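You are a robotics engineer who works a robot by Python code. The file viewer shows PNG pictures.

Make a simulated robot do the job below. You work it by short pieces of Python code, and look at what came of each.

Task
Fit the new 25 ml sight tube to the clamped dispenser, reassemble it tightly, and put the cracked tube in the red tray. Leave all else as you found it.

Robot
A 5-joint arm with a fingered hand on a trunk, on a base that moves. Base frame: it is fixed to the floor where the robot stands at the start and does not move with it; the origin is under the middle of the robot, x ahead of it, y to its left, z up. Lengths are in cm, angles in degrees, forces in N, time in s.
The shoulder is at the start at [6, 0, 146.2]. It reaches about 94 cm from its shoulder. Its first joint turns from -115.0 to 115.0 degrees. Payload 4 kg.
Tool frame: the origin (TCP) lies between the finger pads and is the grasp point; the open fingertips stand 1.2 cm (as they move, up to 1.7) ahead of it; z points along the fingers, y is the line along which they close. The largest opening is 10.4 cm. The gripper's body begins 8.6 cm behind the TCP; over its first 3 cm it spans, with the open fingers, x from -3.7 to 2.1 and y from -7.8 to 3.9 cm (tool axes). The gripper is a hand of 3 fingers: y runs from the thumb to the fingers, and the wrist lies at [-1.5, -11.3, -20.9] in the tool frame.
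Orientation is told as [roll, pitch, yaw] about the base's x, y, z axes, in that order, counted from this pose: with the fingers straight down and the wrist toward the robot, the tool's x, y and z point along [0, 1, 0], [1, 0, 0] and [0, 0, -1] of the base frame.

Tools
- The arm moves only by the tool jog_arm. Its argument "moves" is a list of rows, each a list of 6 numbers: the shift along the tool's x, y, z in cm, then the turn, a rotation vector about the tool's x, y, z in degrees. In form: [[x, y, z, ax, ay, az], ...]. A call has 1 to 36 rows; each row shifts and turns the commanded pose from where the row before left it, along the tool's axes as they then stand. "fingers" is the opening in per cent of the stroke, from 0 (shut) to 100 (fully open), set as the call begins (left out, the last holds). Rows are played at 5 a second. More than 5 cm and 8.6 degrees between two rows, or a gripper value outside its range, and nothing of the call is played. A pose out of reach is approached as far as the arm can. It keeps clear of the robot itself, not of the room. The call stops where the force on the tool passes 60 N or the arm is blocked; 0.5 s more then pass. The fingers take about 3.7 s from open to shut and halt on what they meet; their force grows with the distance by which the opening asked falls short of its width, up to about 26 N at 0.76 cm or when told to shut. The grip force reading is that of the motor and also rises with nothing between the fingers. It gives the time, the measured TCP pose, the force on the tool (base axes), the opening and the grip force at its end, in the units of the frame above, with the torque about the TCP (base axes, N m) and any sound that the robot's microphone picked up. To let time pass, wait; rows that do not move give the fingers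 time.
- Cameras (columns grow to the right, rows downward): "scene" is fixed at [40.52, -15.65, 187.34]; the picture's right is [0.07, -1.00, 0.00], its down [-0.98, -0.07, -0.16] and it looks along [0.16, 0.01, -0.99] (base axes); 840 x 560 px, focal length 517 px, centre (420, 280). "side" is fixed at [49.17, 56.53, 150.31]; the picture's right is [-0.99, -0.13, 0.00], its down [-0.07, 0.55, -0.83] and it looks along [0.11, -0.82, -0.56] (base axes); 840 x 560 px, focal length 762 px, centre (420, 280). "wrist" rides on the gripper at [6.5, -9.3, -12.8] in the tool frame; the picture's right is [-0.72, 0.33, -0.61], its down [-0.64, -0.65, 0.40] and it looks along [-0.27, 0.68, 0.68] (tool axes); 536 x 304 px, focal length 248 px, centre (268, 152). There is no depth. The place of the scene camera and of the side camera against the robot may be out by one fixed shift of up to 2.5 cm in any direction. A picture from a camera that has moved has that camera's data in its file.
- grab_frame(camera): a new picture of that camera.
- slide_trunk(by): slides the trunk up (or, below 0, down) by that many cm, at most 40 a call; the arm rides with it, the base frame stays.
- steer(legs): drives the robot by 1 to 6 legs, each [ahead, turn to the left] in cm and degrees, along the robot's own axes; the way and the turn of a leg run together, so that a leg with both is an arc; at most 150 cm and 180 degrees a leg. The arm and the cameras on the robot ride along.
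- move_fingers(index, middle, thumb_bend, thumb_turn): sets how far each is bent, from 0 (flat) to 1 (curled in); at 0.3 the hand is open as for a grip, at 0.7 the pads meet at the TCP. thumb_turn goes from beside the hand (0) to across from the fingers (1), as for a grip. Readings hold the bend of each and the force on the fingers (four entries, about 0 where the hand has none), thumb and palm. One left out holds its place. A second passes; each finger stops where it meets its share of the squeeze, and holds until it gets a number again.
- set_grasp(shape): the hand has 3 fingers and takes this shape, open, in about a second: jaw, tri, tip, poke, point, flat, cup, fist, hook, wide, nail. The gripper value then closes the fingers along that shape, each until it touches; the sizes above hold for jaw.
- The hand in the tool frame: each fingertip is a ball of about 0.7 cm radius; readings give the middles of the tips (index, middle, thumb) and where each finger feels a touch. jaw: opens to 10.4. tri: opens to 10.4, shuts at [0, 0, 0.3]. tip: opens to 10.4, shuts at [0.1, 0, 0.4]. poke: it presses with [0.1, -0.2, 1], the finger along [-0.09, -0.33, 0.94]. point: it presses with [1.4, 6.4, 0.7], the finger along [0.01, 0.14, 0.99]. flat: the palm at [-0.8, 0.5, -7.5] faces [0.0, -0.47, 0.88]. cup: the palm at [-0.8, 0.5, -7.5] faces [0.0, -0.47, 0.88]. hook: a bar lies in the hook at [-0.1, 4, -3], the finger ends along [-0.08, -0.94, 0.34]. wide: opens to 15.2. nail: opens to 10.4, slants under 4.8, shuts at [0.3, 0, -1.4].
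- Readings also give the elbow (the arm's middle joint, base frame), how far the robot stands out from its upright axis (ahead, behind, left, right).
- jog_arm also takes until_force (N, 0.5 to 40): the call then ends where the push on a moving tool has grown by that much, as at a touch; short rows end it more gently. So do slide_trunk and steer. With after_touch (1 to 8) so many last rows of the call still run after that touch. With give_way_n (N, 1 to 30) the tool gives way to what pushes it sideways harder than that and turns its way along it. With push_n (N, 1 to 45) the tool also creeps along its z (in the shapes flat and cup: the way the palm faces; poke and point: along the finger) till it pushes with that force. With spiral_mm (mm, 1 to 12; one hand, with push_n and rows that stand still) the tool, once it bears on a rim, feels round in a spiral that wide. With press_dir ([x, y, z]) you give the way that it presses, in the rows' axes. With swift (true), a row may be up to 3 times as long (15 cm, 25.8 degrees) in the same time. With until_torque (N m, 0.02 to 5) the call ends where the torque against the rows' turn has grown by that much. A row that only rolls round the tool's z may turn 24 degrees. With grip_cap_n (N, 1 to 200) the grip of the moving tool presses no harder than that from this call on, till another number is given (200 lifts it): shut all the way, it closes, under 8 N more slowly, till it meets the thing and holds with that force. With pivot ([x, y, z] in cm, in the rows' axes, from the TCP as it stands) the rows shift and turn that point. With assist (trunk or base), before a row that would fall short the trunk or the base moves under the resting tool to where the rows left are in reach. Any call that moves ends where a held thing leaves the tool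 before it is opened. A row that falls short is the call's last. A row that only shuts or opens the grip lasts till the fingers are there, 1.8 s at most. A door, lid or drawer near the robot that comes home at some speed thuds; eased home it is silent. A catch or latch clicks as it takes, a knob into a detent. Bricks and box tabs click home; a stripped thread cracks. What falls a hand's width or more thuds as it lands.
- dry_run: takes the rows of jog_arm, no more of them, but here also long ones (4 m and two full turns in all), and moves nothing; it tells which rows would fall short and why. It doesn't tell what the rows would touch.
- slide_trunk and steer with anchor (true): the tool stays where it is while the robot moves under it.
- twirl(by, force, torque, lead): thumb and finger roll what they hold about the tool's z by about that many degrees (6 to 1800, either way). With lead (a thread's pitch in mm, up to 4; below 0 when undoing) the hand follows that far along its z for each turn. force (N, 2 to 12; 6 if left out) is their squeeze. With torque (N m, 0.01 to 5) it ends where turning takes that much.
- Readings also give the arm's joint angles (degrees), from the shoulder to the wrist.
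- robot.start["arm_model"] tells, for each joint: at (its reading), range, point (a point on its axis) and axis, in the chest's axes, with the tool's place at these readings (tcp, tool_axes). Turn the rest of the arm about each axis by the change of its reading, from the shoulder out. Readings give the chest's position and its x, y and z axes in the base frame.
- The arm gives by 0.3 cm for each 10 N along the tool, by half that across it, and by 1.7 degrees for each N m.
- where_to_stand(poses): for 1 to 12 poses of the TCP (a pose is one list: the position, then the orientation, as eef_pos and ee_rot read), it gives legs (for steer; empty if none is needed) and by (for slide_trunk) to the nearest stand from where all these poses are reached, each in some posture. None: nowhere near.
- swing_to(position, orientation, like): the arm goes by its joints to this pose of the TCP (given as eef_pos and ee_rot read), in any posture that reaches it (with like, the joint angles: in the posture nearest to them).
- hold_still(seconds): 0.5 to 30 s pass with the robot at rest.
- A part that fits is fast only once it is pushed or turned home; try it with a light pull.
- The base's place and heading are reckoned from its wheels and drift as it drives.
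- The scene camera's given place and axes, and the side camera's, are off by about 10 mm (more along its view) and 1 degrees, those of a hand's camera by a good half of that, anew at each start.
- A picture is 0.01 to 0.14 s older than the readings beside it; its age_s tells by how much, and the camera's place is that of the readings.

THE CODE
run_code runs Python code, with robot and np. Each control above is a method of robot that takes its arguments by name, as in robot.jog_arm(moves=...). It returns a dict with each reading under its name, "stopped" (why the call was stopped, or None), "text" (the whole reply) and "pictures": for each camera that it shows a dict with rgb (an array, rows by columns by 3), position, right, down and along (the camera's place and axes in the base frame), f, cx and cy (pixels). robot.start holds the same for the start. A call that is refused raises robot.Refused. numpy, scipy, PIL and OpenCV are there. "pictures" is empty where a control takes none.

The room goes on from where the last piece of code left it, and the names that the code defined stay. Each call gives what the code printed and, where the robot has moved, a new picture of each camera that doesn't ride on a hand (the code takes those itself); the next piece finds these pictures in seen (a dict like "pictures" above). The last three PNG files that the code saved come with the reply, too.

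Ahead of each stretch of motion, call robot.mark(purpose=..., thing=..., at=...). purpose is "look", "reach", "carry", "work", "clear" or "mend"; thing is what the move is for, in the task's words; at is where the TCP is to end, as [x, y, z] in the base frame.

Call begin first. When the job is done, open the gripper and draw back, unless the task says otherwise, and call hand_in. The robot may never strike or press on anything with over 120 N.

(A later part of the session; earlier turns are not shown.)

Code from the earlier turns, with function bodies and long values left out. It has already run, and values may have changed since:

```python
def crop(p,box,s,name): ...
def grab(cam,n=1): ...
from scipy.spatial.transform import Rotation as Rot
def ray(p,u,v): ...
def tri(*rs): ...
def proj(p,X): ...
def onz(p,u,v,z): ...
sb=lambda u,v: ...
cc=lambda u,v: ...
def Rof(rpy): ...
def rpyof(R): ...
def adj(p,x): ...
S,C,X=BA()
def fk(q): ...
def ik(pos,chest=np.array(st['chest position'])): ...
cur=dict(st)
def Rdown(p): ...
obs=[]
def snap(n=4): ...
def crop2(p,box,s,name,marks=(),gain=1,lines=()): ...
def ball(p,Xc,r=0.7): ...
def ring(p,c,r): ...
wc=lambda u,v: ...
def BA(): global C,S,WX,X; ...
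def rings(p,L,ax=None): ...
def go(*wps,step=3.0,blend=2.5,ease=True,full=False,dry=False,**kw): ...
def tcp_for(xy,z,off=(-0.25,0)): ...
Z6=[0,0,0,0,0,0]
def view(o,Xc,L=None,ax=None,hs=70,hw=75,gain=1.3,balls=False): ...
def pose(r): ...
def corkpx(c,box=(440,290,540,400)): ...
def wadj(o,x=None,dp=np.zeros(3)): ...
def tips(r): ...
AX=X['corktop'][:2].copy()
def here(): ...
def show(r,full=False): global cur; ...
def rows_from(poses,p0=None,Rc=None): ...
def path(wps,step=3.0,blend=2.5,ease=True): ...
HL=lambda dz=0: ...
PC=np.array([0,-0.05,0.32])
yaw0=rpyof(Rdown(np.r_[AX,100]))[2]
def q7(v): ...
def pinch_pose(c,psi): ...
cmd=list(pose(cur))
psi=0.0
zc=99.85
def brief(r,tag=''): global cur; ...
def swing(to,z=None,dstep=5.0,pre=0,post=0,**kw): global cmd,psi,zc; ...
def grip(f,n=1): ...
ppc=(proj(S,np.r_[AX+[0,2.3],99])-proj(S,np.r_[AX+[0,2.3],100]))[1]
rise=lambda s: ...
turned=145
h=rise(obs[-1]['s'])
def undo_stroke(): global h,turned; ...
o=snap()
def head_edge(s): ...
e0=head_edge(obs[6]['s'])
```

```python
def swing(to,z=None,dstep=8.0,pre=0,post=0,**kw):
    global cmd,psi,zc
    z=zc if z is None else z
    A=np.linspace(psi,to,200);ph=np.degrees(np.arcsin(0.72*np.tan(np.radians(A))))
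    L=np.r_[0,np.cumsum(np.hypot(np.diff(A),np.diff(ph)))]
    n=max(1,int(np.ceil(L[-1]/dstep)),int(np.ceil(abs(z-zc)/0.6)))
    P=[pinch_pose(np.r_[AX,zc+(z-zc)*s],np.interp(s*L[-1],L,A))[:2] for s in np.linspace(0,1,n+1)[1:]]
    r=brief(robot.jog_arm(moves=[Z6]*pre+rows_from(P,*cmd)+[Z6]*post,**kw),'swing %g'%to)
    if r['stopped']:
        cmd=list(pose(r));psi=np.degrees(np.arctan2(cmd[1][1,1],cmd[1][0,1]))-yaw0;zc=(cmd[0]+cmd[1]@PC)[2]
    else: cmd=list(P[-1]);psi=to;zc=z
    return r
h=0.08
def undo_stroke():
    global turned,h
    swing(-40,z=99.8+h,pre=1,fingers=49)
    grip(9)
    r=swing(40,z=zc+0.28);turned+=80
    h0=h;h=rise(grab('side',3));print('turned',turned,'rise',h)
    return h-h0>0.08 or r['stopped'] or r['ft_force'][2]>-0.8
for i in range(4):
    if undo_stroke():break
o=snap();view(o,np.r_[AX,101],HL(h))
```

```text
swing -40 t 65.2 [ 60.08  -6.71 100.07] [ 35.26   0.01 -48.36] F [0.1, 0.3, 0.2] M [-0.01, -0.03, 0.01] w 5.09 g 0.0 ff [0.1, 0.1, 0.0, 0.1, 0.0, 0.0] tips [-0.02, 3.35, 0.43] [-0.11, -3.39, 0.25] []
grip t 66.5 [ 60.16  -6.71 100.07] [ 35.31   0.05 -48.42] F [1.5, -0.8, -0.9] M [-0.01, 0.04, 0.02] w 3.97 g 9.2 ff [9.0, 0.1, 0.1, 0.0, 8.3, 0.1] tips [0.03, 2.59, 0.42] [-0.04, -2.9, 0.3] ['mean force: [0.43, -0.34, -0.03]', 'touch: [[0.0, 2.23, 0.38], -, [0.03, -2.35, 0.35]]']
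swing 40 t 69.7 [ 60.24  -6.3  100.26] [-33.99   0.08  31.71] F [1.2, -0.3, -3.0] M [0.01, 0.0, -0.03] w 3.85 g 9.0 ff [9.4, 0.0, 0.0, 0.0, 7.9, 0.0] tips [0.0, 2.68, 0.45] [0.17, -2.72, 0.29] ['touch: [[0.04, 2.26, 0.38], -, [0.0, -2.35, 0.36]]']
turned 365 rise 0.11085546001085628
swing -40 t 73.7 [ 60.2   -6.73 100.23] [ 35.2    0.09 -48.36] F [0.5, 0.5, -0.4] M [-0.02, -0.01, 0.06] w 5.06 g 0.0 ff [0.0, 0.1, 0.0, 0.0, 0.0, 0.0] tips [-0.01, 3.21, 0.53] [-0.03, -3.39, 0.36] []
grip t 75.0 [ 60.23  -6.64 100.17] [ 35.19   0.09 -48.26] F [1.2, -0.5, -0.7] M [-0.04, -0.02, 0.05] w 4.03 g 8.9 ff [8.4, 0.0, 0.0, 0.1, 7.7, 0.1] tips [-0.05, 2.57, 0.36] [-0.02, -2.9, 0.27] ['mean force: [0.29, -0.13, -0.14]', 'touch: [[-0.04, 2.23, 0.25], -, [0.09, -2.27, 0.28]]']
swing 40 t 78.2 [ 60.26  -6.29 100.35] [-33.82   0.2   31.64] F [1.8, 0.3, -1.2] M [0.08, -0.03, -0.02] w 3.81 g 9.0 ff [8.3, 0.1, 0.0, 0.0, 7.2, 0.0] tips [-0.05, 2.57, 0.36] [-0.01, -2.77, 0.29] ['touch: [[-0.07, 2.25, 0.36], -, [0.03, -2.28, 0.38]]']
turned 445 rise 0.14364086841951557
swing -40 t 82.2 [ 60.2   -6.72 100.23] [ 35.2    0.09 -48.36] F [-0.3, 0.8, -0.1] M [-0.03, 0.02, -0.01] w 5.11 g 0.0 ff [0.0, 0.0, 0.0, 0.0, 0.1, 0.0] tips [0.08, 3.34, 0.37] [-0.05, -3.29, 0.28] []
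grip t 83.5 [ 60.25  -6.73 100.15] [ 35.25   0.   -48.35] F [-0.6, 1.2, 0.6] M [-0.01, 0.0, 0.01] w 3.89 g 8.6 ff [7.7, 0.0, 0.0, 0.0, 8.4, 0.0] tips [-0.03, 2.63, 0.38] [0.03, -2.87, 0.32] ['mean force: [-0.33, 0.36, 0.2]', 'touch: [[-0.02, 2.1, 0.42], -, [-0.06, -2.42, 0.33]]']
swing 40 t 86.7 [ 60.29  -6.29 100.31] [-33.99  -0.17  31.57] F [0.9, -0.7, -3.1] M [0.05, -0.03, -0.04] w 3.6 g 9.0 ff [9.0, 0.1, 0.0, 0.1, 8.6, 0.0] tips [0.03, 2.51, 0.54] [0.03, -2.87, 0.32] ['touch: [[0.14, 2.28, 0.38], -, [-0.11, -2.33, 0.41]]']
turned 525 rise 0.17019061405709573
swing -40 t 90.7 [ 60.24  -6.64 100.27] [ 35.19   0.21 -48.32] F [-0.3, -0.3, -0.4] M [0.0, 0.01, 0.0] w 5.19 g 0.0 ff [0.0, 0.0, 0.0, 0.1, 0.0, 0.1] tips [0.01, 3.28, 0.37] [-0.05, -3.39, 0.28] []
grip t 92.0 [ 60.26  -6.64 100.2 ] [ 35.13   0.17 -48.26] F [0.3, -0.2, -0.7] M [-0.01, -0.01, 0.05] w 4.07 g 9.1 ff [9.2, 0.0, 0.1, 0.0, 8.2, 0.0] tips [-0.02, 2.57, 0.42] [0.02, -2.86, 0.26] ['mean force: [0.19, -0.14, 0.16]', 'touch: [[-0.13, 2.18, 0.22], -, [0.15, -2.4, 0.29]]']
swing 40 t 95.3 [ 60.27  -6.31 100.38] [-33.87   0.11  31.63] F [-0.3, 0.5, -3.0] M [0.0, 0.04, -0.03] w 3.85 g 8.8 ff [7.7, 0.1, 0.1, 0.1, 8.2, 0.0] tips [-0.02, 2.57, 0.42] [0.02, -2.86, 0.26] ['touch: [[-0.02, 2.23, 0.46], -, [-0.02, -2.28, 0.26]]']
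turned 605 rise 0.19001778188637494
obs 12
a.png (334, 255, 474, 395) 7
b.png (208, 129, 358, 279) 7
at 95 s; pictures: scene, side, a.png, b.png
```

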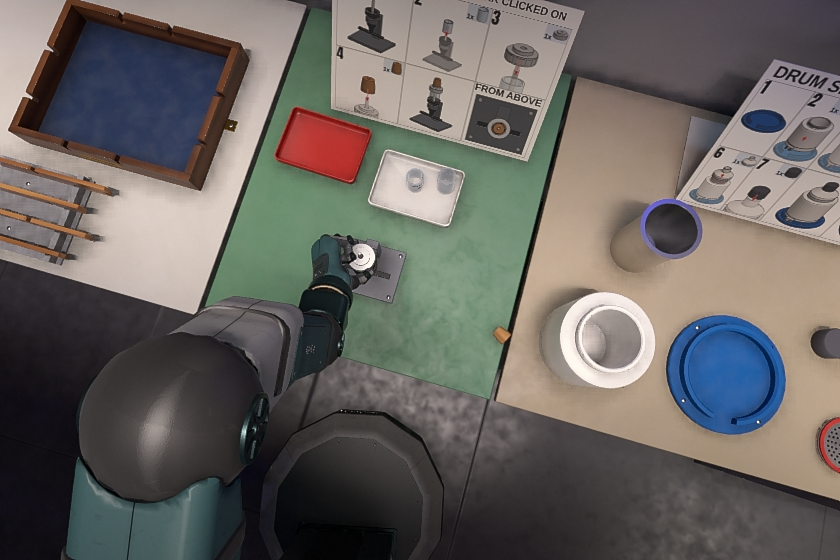

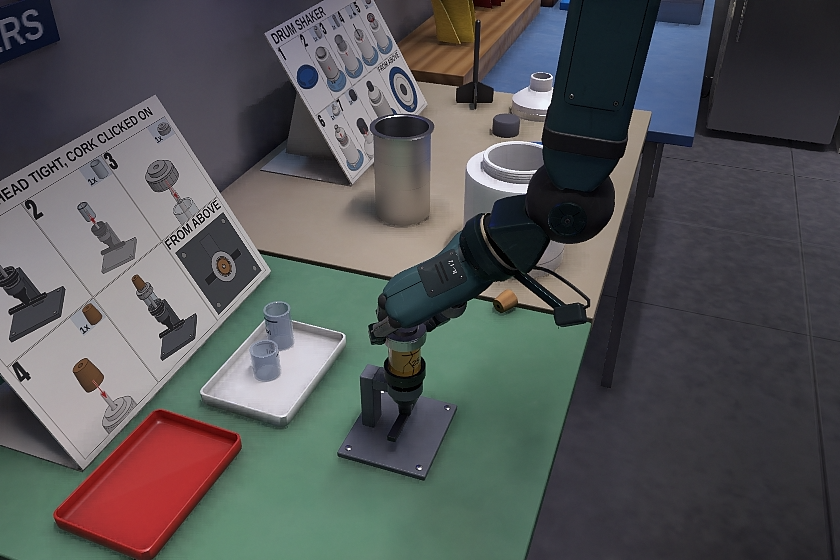

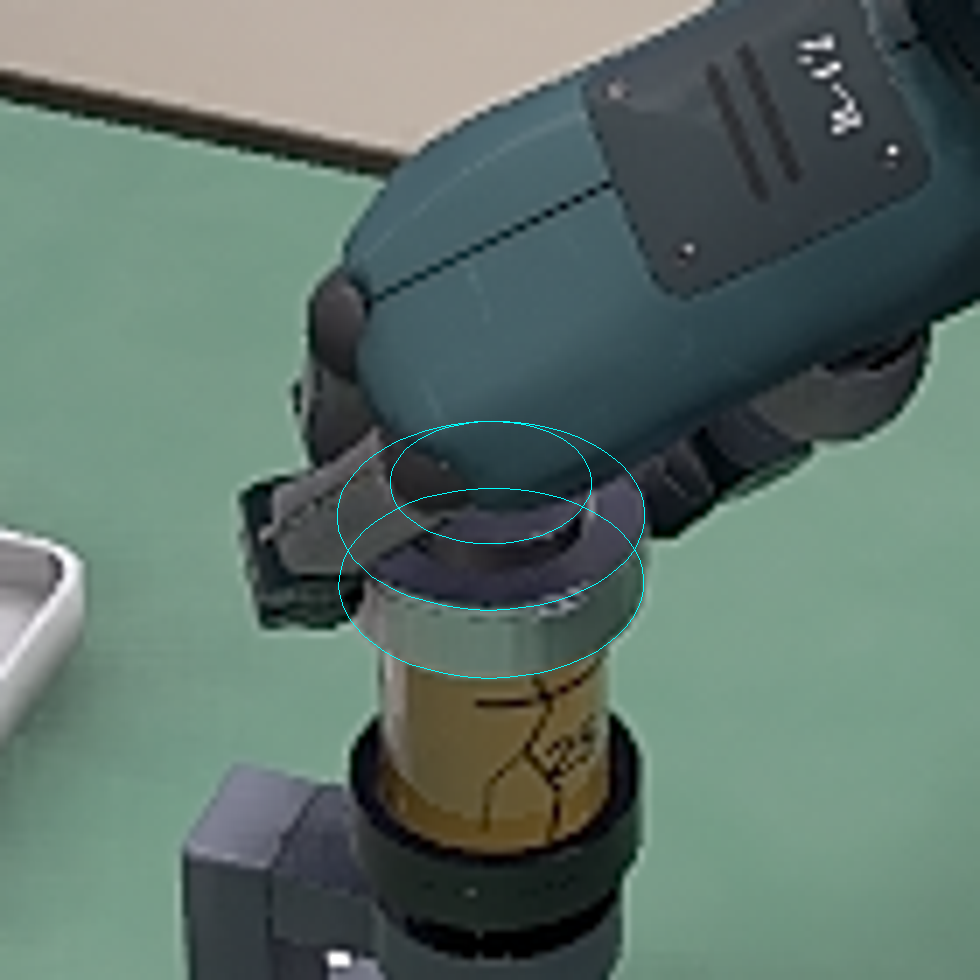

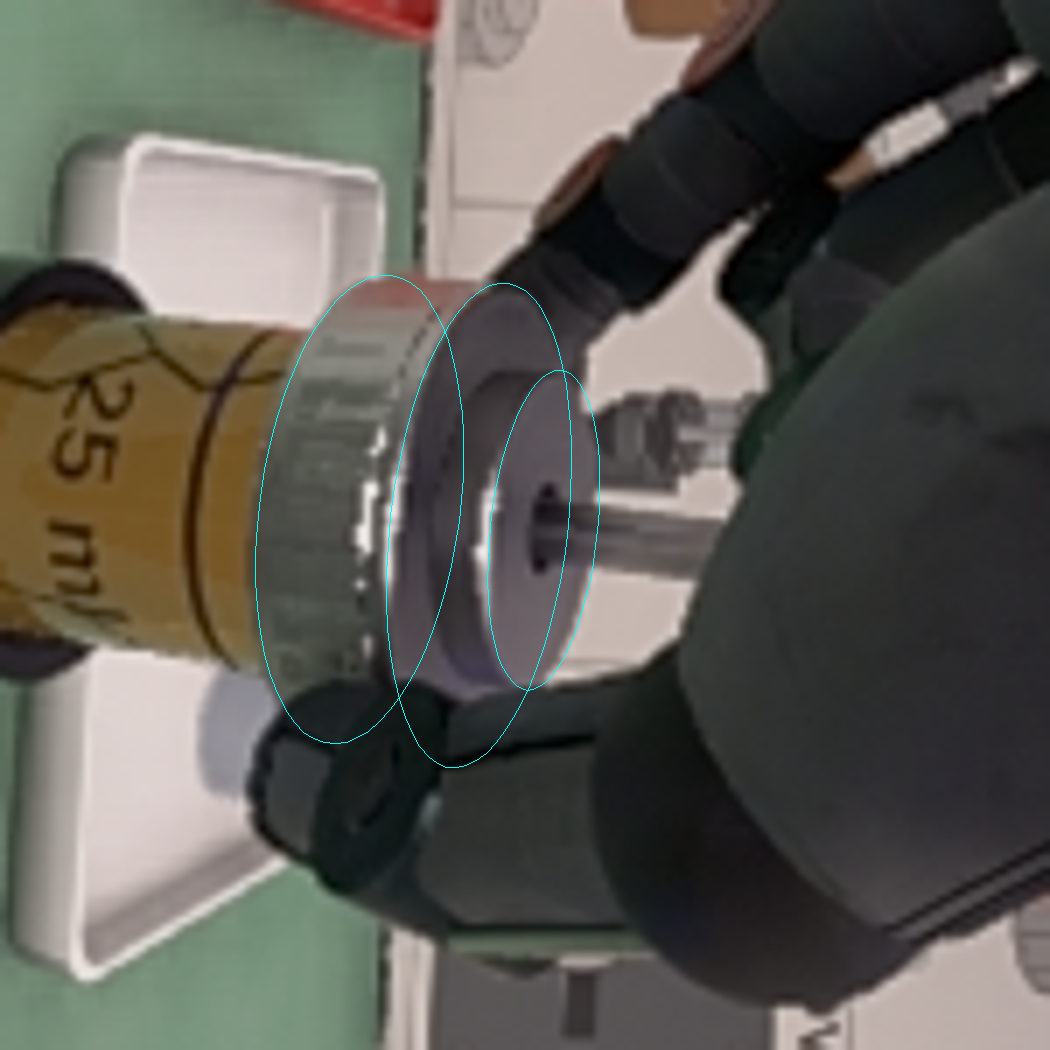

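```python
for i in range(4):
    if undo_stroke():break
o=snap();view(o,np.r_[AX,101],HL(h))
```

```text
swing -40 t 99.3 [ 60.3   -6.65 100.33] [ 35.31   0.06 -48.32] F [-0.5, -0.2, -0.4] M [-0.02, -0.01, -0.03] w 5.13 g 0.1 ff [0.0, 0.1, 0.0, 0.1, 0.1, 0.0] tips [0.04, 3.29, 0.39] [0.02, -3.38, 0.29] []
grip t 100.6 [ 60.27  -6.64 100.24] [ 35.19   0.08 -48.26] F [-0.8, -0.2, 0.1] M [0.01, -0.01, -0.04] w 4.07 g 9.3 ff [7.9, 0.0, 0.0, 0.0, 7.7, 0.1] tips [0.01, 2.52, 0.45] [0.02, -2.92, 0.3] ['mean force: [0.39, -0.09, 0.12]', 'touch: [[0.0, 2.18, 0.33], -, [0.04, -2.34, 0.21]]']
swing 40 t 103.8 [ 60.34  -6.3  100.44] [-33.88   0.12  31.64] F [0.8, 1.3, -3.6] M [0.05, -0.02, -0.04] w 3.85 g 8.9 ff [8.7, 0.0, 0.0, 0.1, 7.3, 0.0] tips [0.05, 2.57, 0.44] [0.1, -2.88, 0.33] ['touch: [[0.13, 2.08, 0.41], -, [0.01, -2.39, 0.3]]']
turned 685 rise 0.20897010972933805
swing -40 t 108.0 [ 60.27  -6.63 100.22] [ 35.38   0.09 -48.39] F [-0.6, 0.3, 0.0] M [-0.05, -0.01, -0.01] w 5.11 g 0.1 ff [0.0, 0.0, 0.0, 0.1, 0.0, 0.0] tips [0.05, 3.29, 0.43] [-0.03, -3.4, 0.27] []
grip t 109.3 [ 60.26  -6.64 100.21] [ 35.38   0.1  -48.39] F [-0.9, -0.3, 0.4] M [-0.03, -0.01, 0.06] w 4.04 g 9.4 ff [7.9, 0.0, 0.0, 0.0, 7.9, 0.0] tips [0.01, 2.66, 0.4] [-0.01, -2.99, 0.36] ['mean force: [-0.27, 0.13, -0.08]', 'touch: [[-0.12, 2.21, 0.27], -, [0.07, -2.38, 0.33]]']
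swing 40 t 112.5 [ 60.4   -6.31 100.5 ] [-34.06   0.    31.7 ] F [0.4, -0.1, -2.4] M [0.03, -0.01, -0.08] w 3.96 g 8.8 ff [8.1, 0.0, 0.0, 0.1, 7.5, 0.0] tips [0.01, 2.66, 0.4] [0.07, -2.8, 0.29] ['touch: [[-0.01, 2.13, 0.41], -, [0.14, -2.29, 0.21]]']
turned 765 rise 0.2330658093624763
swing -40 t 116.7 [ 60.34  -6.64 100.32] [ 35.5    0.07 -48.45] F [0.0, 0.4, -0.5] M [0.0, 0.04, -0.04] w 5.14 g 0.0 ff [0.1, 0.0, 0.0, 0.1, 0.1, 0.0] tips [0.09, 3.28, 0.37] [-0.01, -3.38, 0.29] []
grip t 118.0 [ 60.33  -6.64 100.22] [ 35.38   0.1  -48.39] F [0.4, 0.4, -0.7] M [-0.04, -0.01, -0.02] w 4.06 g 9.2 ff [7.8, 0.0, 0.0, 0.1, 8.0, 0.0] tips [-0.01, 2.48, 0.44] [0.07, -2.89, 0.29] ['mean force: [0.09, -0.01, 0.27]', 'touch: [[0.04, 2.12, 0.42], -, [0.07, -2.44, 0.1]]']
swing 40 t 121.2 [ 60.32  -6.3  100.39] [-33.88   0.1   31.64] F [-1.0, 0.8, -2.3] M [0.02, 0.01, -0.02] w 3.95 g 9.2 ff [8.0, 0.1, 0.0, 0.0, 8.4, 0.1] tips [-0.01, 2.48, 0.44] [0.16, -2.91, 0.3] ['touch: [[0.07, 2.1, 0.38], -, [0.01, -2.39, 0.3]]']
turned 845 rise 0.2732382830113038
swing -40 t 125.2 [ 60.37  -6.66 100.38] [ 35.26   0.13 -48.32] F [0.0, 0.2, 0.2] M [-0.01, 0.01, -0.04] w 5.05 g 0.0 ff [0.0, 0.1, 0.0, 0.1, 0.0, 0.1] tips [-0.03, 3.17, 0.42] [0.01, -3.37, 0.33] []
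grip t 126.5 [ 60.35  -6.56 100.25] [ 35.25   0.14 -48.22] F [1.8, -2.2, -0.9] M [-0.01, 0.0, 0.02] w 4.02 g 8.4 ff [9.2, 0.0, 0.0, 0.1, 8.5, 0.0] tips [-0.07, 2.54, 0.46] [-0.01, -3.01, 0.35] ['mean force: [-0.11, 0.1, 0.14]', 'touch: [[0.02, 2.07, 0.38], -, [-0.02, -2.41, 0.32]]']
swing 40 t 129.8 [ 60.47  -6.32 100.55] [-33.93   0.03  31.63] F [-1.5, 0.5, -3.6] M [0.05, 0.01, -0.01] w 3.87 g 8.9 ff [7.9, 0.0, 0.1, 0.1, 8.3, 0.0] tips [-0.07, 2.54, 0.46] [-0.05, -2.91, 0.38] ['touch: [[0.04, 2.16, 0.36], -, [0.04, -2.33, 0.28]]']
turned 925 rise 0.30008945933213826
obs 13
a.png (334, 255, 474, 395) 7
b.png (204, 129, 354, 279) 7
at 130 s; pictures: scene, side, a.png, b.png
```

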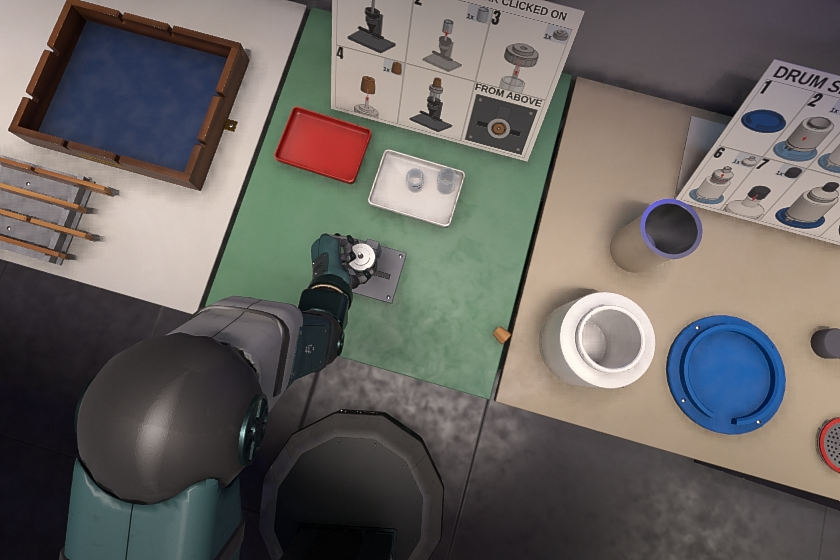

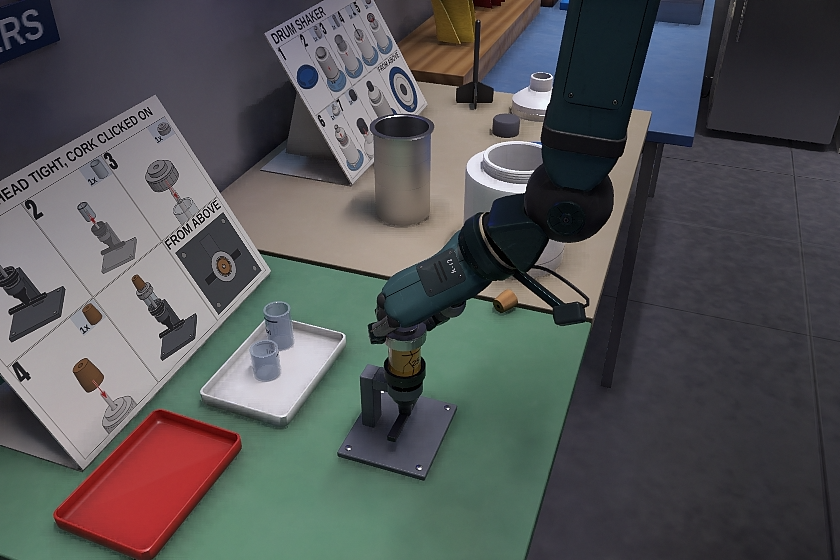

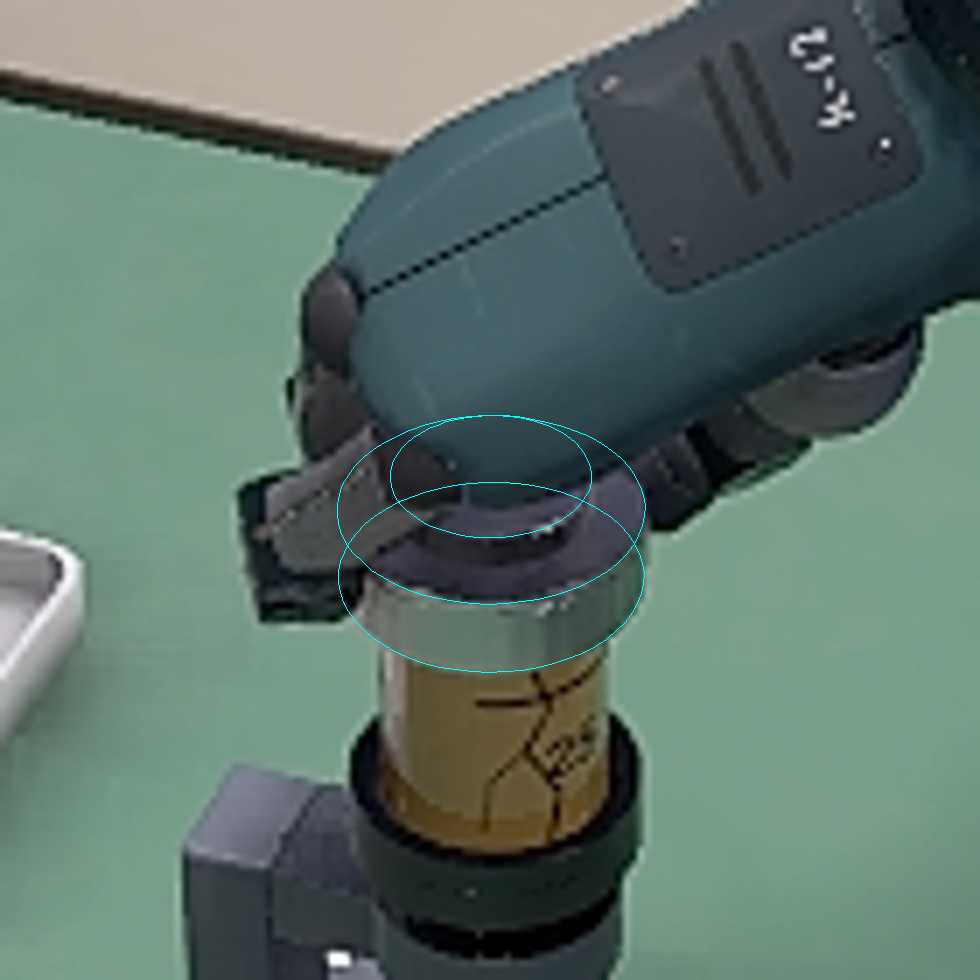

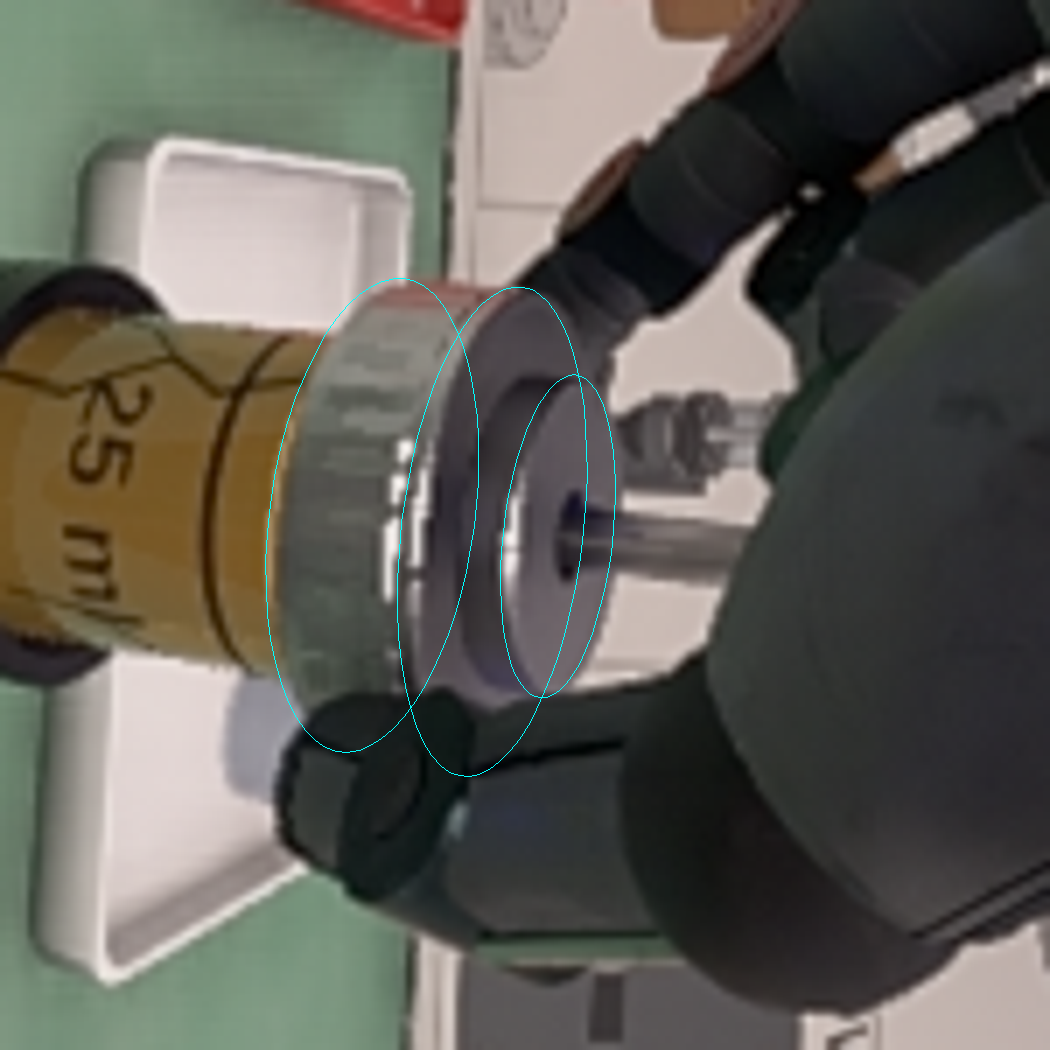

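```python
def resync(w=0.5):
    global cmd
    p,R=pose(cur)
    cmd=[cmd[0]+(p-cmd[0])*w,cmd[1]@Rot.from_rotvec(w*Rot.from_matrix(cmd[1].T@R).as_rotvec()).as_matrix()]
cmd[0]=cmd[0]+[0.2,0,0]
def undo_stroke():
    global turned,h
    swing(-40,z=99.8+h,pre=1,fingers=49);resync()
    grip(9)
    r=swing(40,z=zc+0.28);turned+=80
    h0=h;h=rise(grab('side',3));print('turned',turned,'rise',h)
    return abs(h-h0)>0.07 or r['stopped'] or r['ft_force'][2]>-0.8
for i in range(4):
    if undo_stroke():break
o=snap();view(o,np.r_[AX,101],HL(h))
```

```text
swing -40 t 133.9 [ 60.16  -6.62 100.33] [ 35.19   0.21 -48.32] F [-0.9, -0.2, -0.2] M [-0.03, -0.02, 0.0] w 5.14 g 0.0 ff [0.0, 0.1, 0.0, 0.0, 0.0, 0.1] tips [-0.06, 3.37, 0.38] [0.07, -3.35, 0.32] []
grip t 135.2 [ 60.26  -6.62 100.36] [ 35.19   0.08 -48.25] F [0.8, 0.9, 0.1] M [0.04, 0.0, -0.03] w 3.82 g 9.4 ff [8.3, 0.0, 0.1, 0.0, 8.4, 0.0] tips [0.0, 2.58, 0.38] [0.04, -2.95, 0.28] ['mean force: [-0.06, -0.11, -0.15]', 'touch: [[-0.02, 2.17, 0.39], -, [-0.01, -2.33, 0.2]]']
swing 40 t 138.4 [ 60.23  -6.27 100.5 ] [-33.92   0.04  31.63] F [0.3, 0.1, -5.2] M [0.06, 0.0, -0.05] w 3.99 g 8.9 ff [8.4, 0.0, 0.1, 0.0, 8.2, 0.0] tips [0.0, 2.58, 0.38] [0.03, -2.8, 0.27] ['touch: [[0.12, 2.17, 0.31], -, [-0.03, -2.29, 0.27]]']
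turned 1005 rise 0.3183359316999164
swing -40 t 143.3 [ 60.3   -6.72 100.47] [ 35.2   -0.05 -48.29] F [0.3, 0.3, 0.9] M [0.04, 0.01, -0.03] w 5.06 g 0.1 ff [0.0, 0.0, 0.0, 0.0, 0.0, 0.1] tips [0.01, 3.24, 0.42] [-0.1, -3.4, 0.27] []
grip t 144.6 [ 60.36  -6.64 100.43] [ 35.26  -0.12 -48.19] F [-0.6, -0.9, -0.5] M [0.0, -0.03, 0.03] w 4.1 g 9.2 ff [8.1, 0.0, 0.0, 0.0, 7.7, 0.0] tips [0.02, 2.53, 0.41] [-0.18, -2.93, 0.32] ['mean force: [0.25, -0.1, -0.32]', 'touch: [[-0.05, 2.19, 0.49], -, [0.11, -2.41, 0.34]]']
swing 40 t 147.9 [ 60.4   -6.32 100.59] [-34.11  -0.09  31.71] F [1.8, 0.1, -3.6] M [0.02, -0.01, -0.01] w 4.01 g 9.4 ff [8.1, 0.1, 0.0, 0.0, 7.1, 0.0] tips [0.13, 2.59, 0.38] [-0.06, -2.8, 0.25] ['touch: [[0.02, 2.16, 0.36], -, [0.04, -2.29, 0.13]]']
turned 1085 rise 0.33902009249545734
swing -40 t 152.0 [ 60.32  -6.63 100.48] [ 35.5   -0.06 -48.39] F [0.4, -0.6, -0.1] M [0.01, -0.01, -0.04] w 5.08 g 0.0 ff [0.0, 0.1, 0.0, 0.0, 0.1, 0.0] tips [-0.01, 3.27, 0.37] [0.04, -3.31, 0.28] []
grip t 153.3 [ 60.29  -6.61 100.35] [ 35.32   0.05 -48.32] F [0.0, -0.9, 0.4] M [-0.01, 0.03, -0.01] w 4.14 g 8.8 ff [7.9, 0.1, 0.1, 0.1, 7.5, 0.0] tips [0.03, 2.62, 0.37] [0.01, -2.87, 0.29] ['mean force: [-0.12, -0.3, 0.22]', 'touch: [[0.08, 2.14, 0.42], -, [0.05, -2.32, 0.21]]']
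swing 40 t 156.6 [ 60.1   -6.24 100.41] [-33.99   0.09  31.71] F [1.3, -1.4, -2.6] M [0.03, 0.03, -0.03] w 3.93 g 8.8 ff [8.6, 0.0, 0.1, 0.0, 6.9, 0.0] tips [0.0, 2.71, 0.49] [-0.14, -2.76, 0.24] ['touch: [[0.1, 2.27, 0.39], -, [-0.09, -2.29, 0.36]]']
turned 1165 rise 0.3783248481560596
swing -40 t 160.7 [ 60.12  -6.51 100.32] [ 35.26   0.   -48.26] F [0.2, 0.5, -0.1] M [0.0, 0.04, 0.0] w 5.11 g 0.1 ff [0.0, 0.0, 0.0, 0.0, 0.1, 0.1] tips [-0.05, 3.17, 0.42] [-0.03, -3.32, 0.29] []
grip t 162.0 [ 60.12  -6.61 100.16] [ 35.14   0.04 -48.3 ] F [0.9, -0.9, -0.2] M [0.0, 0.01, -0.02] w 4.05 g 8.9 ff [8.4, 0.0, 0.1, 0.0, 7.7, 0.0] tips [0.02, 2.76, 0.43] [-0.01, -2.98, 0.31] ['mean force: [0.09, -0.15, 0.05]', 'touch: [[0.08, 2.19, 0.36], -, [0.08, -2.33, 0.39]]']
swing 40 t 165.3 [ 60.29  -6.41 100.63] [-34.11   0.04  31.67] F [2.9, -1.0, -1.8] M [0.03, -0.01, -0.04] w 3.93 g 8.7 ff [8.8, 0.1, 0.0, 0.1, 6.9, 0.1] tips [0.02, 2.76, 0.43] [0.12, -2.81, 0.33] ['touch: [[-0.03, 2.32, 0.41], -, [0.25, -2.18, 0.3]]']
turned 1245 rise 0.447007345152585
obs 14
a.png (334, 255, 474, 395) 7
b.png (204, 127, 354, 277) 7
at 165 s; pictures: scene, side, a.png, b.png
```

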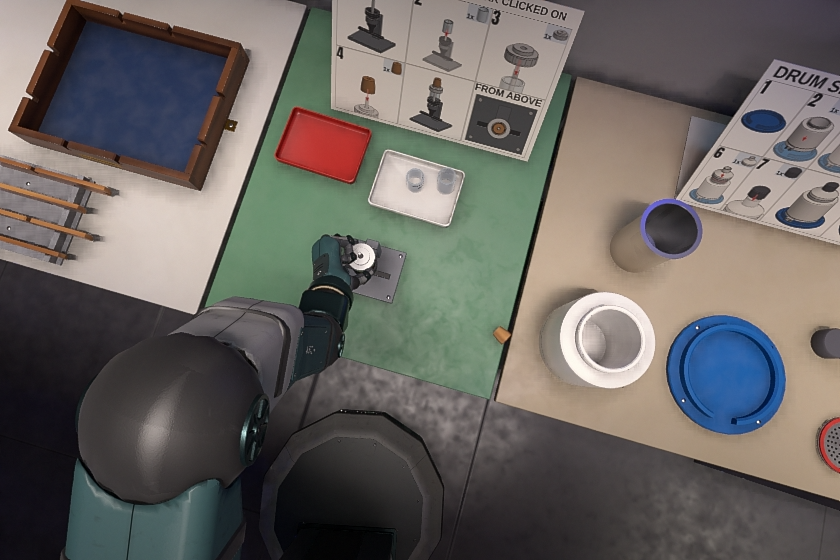

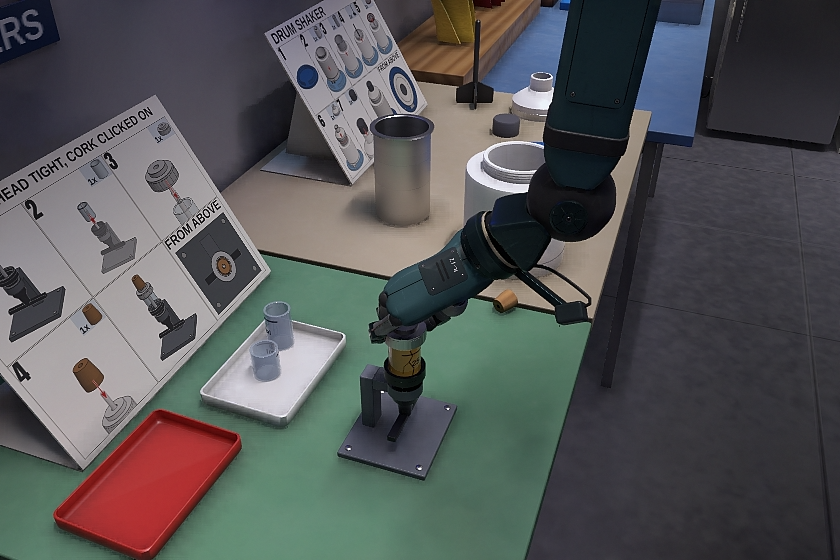

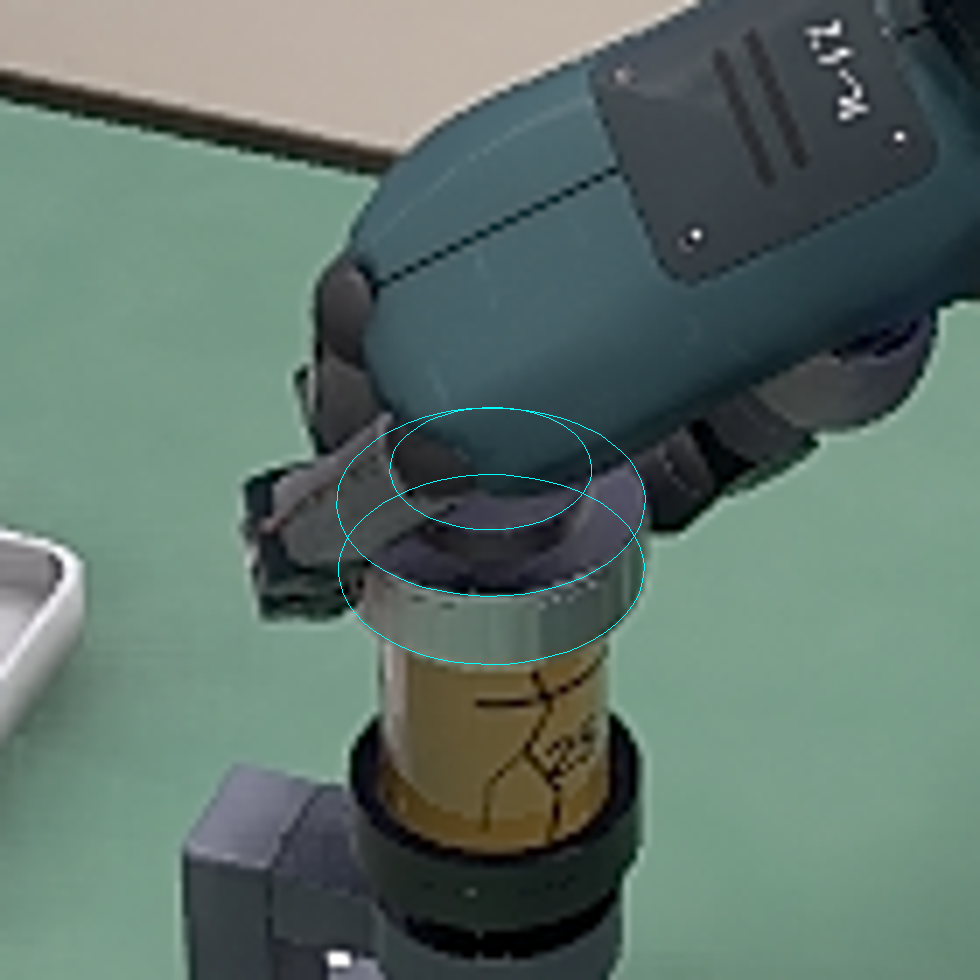

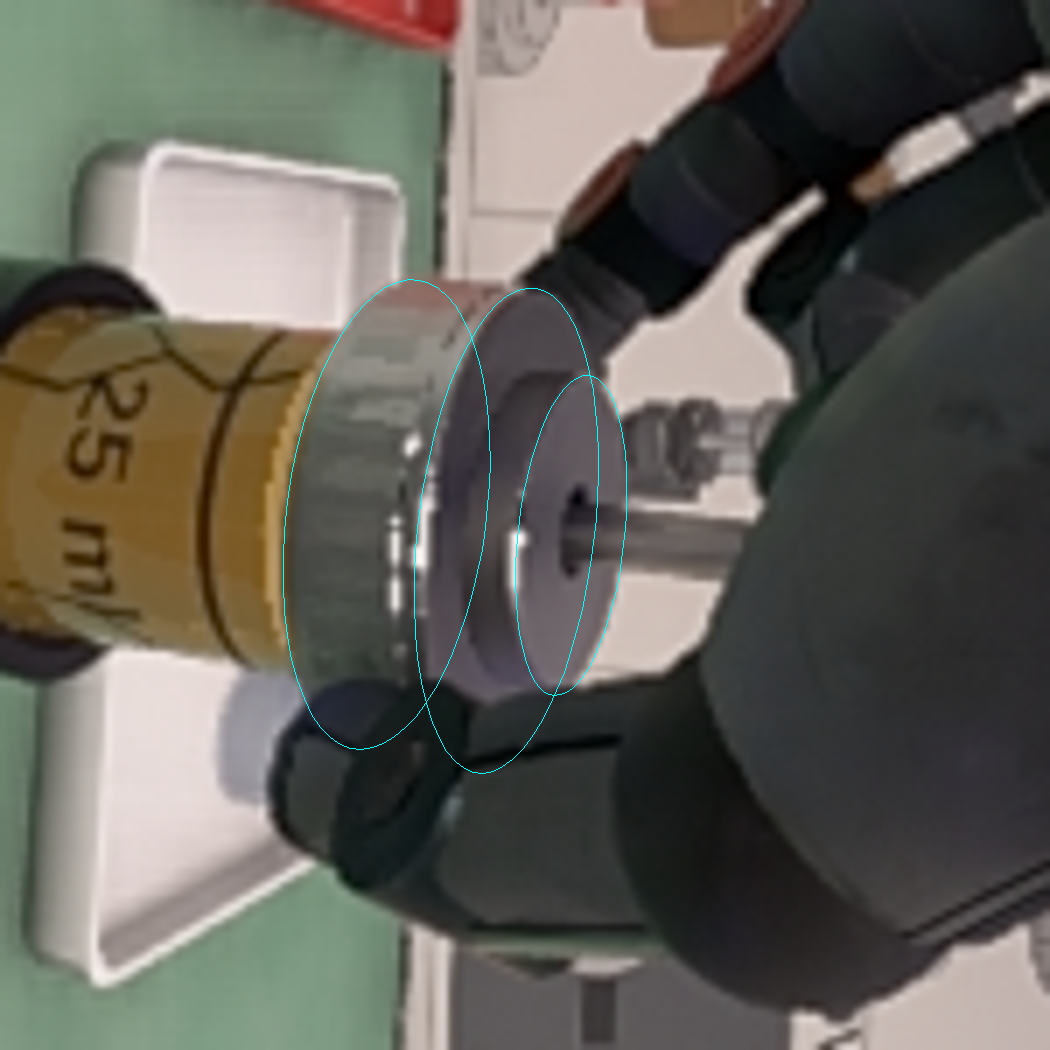

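```python
r=swing(40,z=zc+0.15,post=3);print(rise(grab('side',3)))
```

```text
swing 40 t 166.3 [ 60.26  -6.32 100.63] [-33.91   0.03  31.63] F [2.5, -1.9, -3.3] M [0.03, -0.03, 0.0] w 3.93 g 8.5 ff [8.0, 0.0, 0.1, 0.0, 7.1, 0.1] tips [0.02, 2.76, 0.43] [0.12, -2.81, 0.33] ['mean force: [2.4, -1.06, -4.32]', 'touch: [[0.0, 2.2, 0.48], -, [0.17, -2.27, 0.21]]']
0.4458094928181176
at 166 s; pictures: scene, side
```

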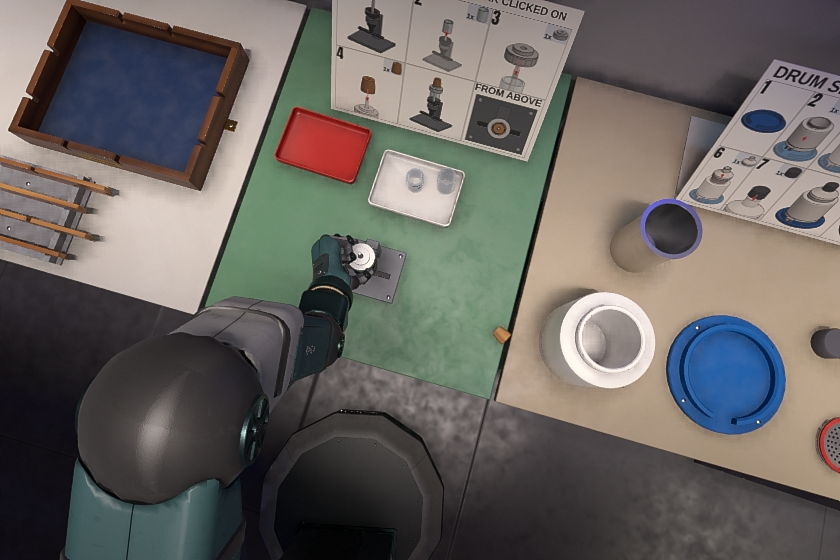

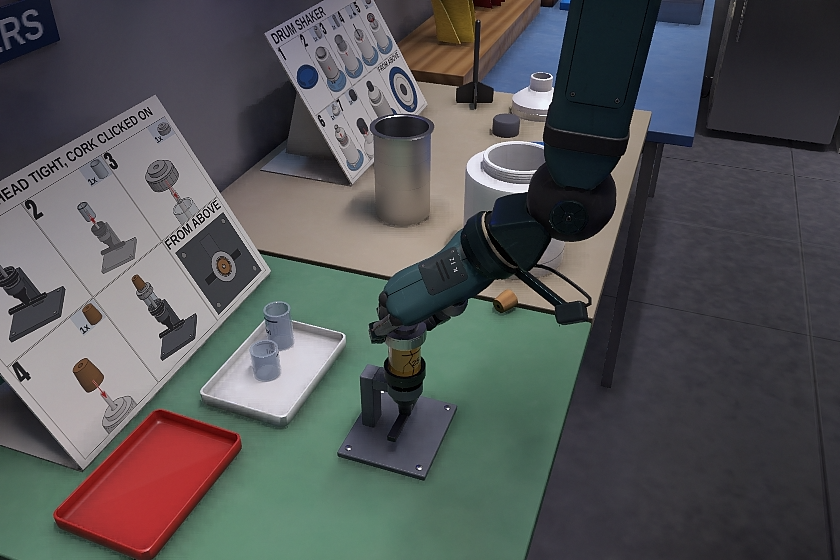

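```python
h=0.42
def undo_stroke():
    global turned,h
    swing(-40,z=99.8+h,pre=1,fingers=49);resync(0.3)
    grip(9)
    r=swing(40,z=zc+0.28);turned+=80
    h0=h;h=rise(grab('side',3));print('turned',turned,'rise',h)
    return abs(h-h0)>0.08 or r['stopped'] or r['ft_force'][2]>-0.9
for i in range(4):
    if undo_stroke():break
o=snap();view(o,np.r_[AX,101],HL(h))
```

```text
swing -40 t 171.2 [ 60.14  -6.71 100.4 ] [ 35.26   0.01 -48.36] F [0.3, 0.9, 0.4] M [-0.02, 0.0, 0.01] w 5.05 g 0.1 ff [0.0, 0.1, 0.0, 0.1, 0.0, 0.0] tips [-0.09, 3.18, 0.37] [0.02, -3.44, 0.25] []
grip t 172.5 [ 60.21  -6.73 100.42] [ 35.2   -0.17 -48.23] F [-0.2, 0.9, -0.2] M [0.02, -0.01, -0.03] w 4.05 g 9.1 ff [7.9, 0.0, 0.1, 0.1, 8.0, 0.0] tips [0.08, 2.58, 0.34] [0.03, -2.9, 0.29] ['mean force: [-0.17, 0.12, 0.11]', 'touch: [[0.1, 2.09, 0.41], -, [0.03, -2.27, 0.14]]']
swing 40 t 175.8 [ 60.35  -6.33 100.63] [-33.81   0.18  31.63] F [1.5, -0.6, -3.5] M [0.03, 0.0, -0.06] w 3.62 g 9.0 ff [8.2, 0.1, 0.0, 0.1, 7.9, 0.0] tips [0.09, 2.59, 0.37] [0.0, -2.81, 0.39] ['touch: [[0.0, 2.15, 0.34], -, [0.04, -2.33, 0.46]]']
turned 1325 rise 0.48117507117766417
swing -40 t 180.9 [ 60.08  -6.62 100.42] [ 35.32   0.04 -48.42] F [0.0, -0.4, 0.1] M [-0.02, 0.0, -0.02] w 5.14 g 0.1 ff [0.0, 0.1, 0.1, 0.0, 0.0, 0.0] tips [0.01, 3.33, 0.36] [-0.14, -3.38, 0.28] []
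grip t 182.2 [ 60.17  -6.56 100.42] [ 35.26   0.01 -48.26] F [0.1, -1.5, -0.6] M [-0.01, 0.0, 0.04] w 4.07 g 9.2 ff [9.3, 0.0, 0.1, 0.0, 8.1, 0.0] tips [-0.04, 2.68, 0.42] [-0.08, -2.93, 0.31] ['mean force: [0.17, -0.42, 0.2]', 'touch: [[0.03, 2.16, 0.44], -, [0.04, -2.36, 0.43]]']
swing 40 t 185.5 [ 60.37  -6.35 100.7 ] [-33.99   0.07  31.6 ] F [2.1, -1.5, -2.2] M [0.04, -0.03, -0.04] w 3.91 g 8.2 ff [8.3, 0.0, 0.0, 0.1, 7.5, 0.0] tips [0.08, 2.62, 0.44] [0.05, -2.84, 0.3] ['touch: [[0.15, 2.27, 0.38], -, [-0.02, -2.33, 0.28]]']
turned 1405 rise 0.5151622891898168
swing -40 t 189.5 [ 60.24  -6.66 100.61] [ 35.44  -0.11 -48.42] F [0.5, -0.4, -0.2] M [0.02, -0.03, 0.0] w 5.03 g 0.0 ff [0.0, 0.0, 0.0, 0.1, 0.0, 0.0] tips [-0.01, 3.22, 0.41] [0.06, -3.34, 0.34] []
grip t 190.8 [ 60.31  -6.66 100.6 ] [ 35.37  -0.15 -48.36] F [0.4, 0.1, 0.9] M [-0.02, -0.03, 0.0] w 3.88 g 8.9 ff [7.8, 0.1, 0.1, 0.1, 7.4, 0.0] tips [0.06, 2.49, 0.37] [-0.03, -2.91, 0.31] ['mean force: [0.48, -0.36, -0.03]', 'touch: [[-0.02, 2.08, 0.4], -, [-0.05, -2.42, 0.35]]']
swing 40 t 194.1 [ 60.36  -6.39 100.75] [-34.17  -0.15  31.6 ] F [1.4, -0.3, -2.3] M [0.02, 0.02, -0.01] w 3.84 g 8.8 ff [8.9, 0.0, 0.0, 0.0, 7.8, 0.0] tips [0.01, 2.66, 0.36] [0.1, -2.92, 0.34] ['touch: [[0.01, 2.2, 0.39], -, [-0.06, -2.38, 0.27]]']
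turned 1485 rise 0.5809430091441463
swing -40 t 198.2 [ 60.21  -6.66 100.66] [ 35.08  -0.01 -48.23] F [-0.1, -0.1, 0.3] M [0.03, 0.02, -0.02] w 5.16 g 0.1 ff [0.0, 0.0, 0.1, 0.0, 0.0, 0.0] tips [-0.05, 3.2, 0.36] [-0.03, -3.47, 0.3] []
grip t 199.7 [ 60.28  -6.56 100.67] [ 35.08  -0.01 -48.13] F [-0.6, 0.3, -0.6] M [0.01, -0.01, 0.03] w 4.14 g 8.9 ff [7.8, 0.0, 0.1, 0.0, 7.9, 0.0] tips [-0.06, 2.58, 0.27] [-0.03, -2.86, 0.33] ['mean force: [-0.09, 0.14, -0.01]', 'touch: [[-0.04, 2.19, 0.36], -, [0.15, -2.4, 0.26]]']
swing 40 t 203.0 [ 60.34  -6.24 100.95] [-34.06  -0.14  31.63] F [1.9, 0.0, -0.4] M [0.03, 0.0, -0.01] w 4.07 g 9.1 ff [8.7, 0.1, 0.0, 0.0, 7.3, 0.0] tips [0.05, 2.67, 0.48] [-0.08, -2.77, 0.32] ['touch: [[-0.05, 2.24, 0.33], -, [0.01, -2.31, 0.21]]']
turned 1565 rise 0.6672412708427022
obs 15
a.png (334, 255, 474, 395) 7
b.png (200, 129, 350, 279) 7
at 203 s; pictures: scene, side, a.png, b.png
```

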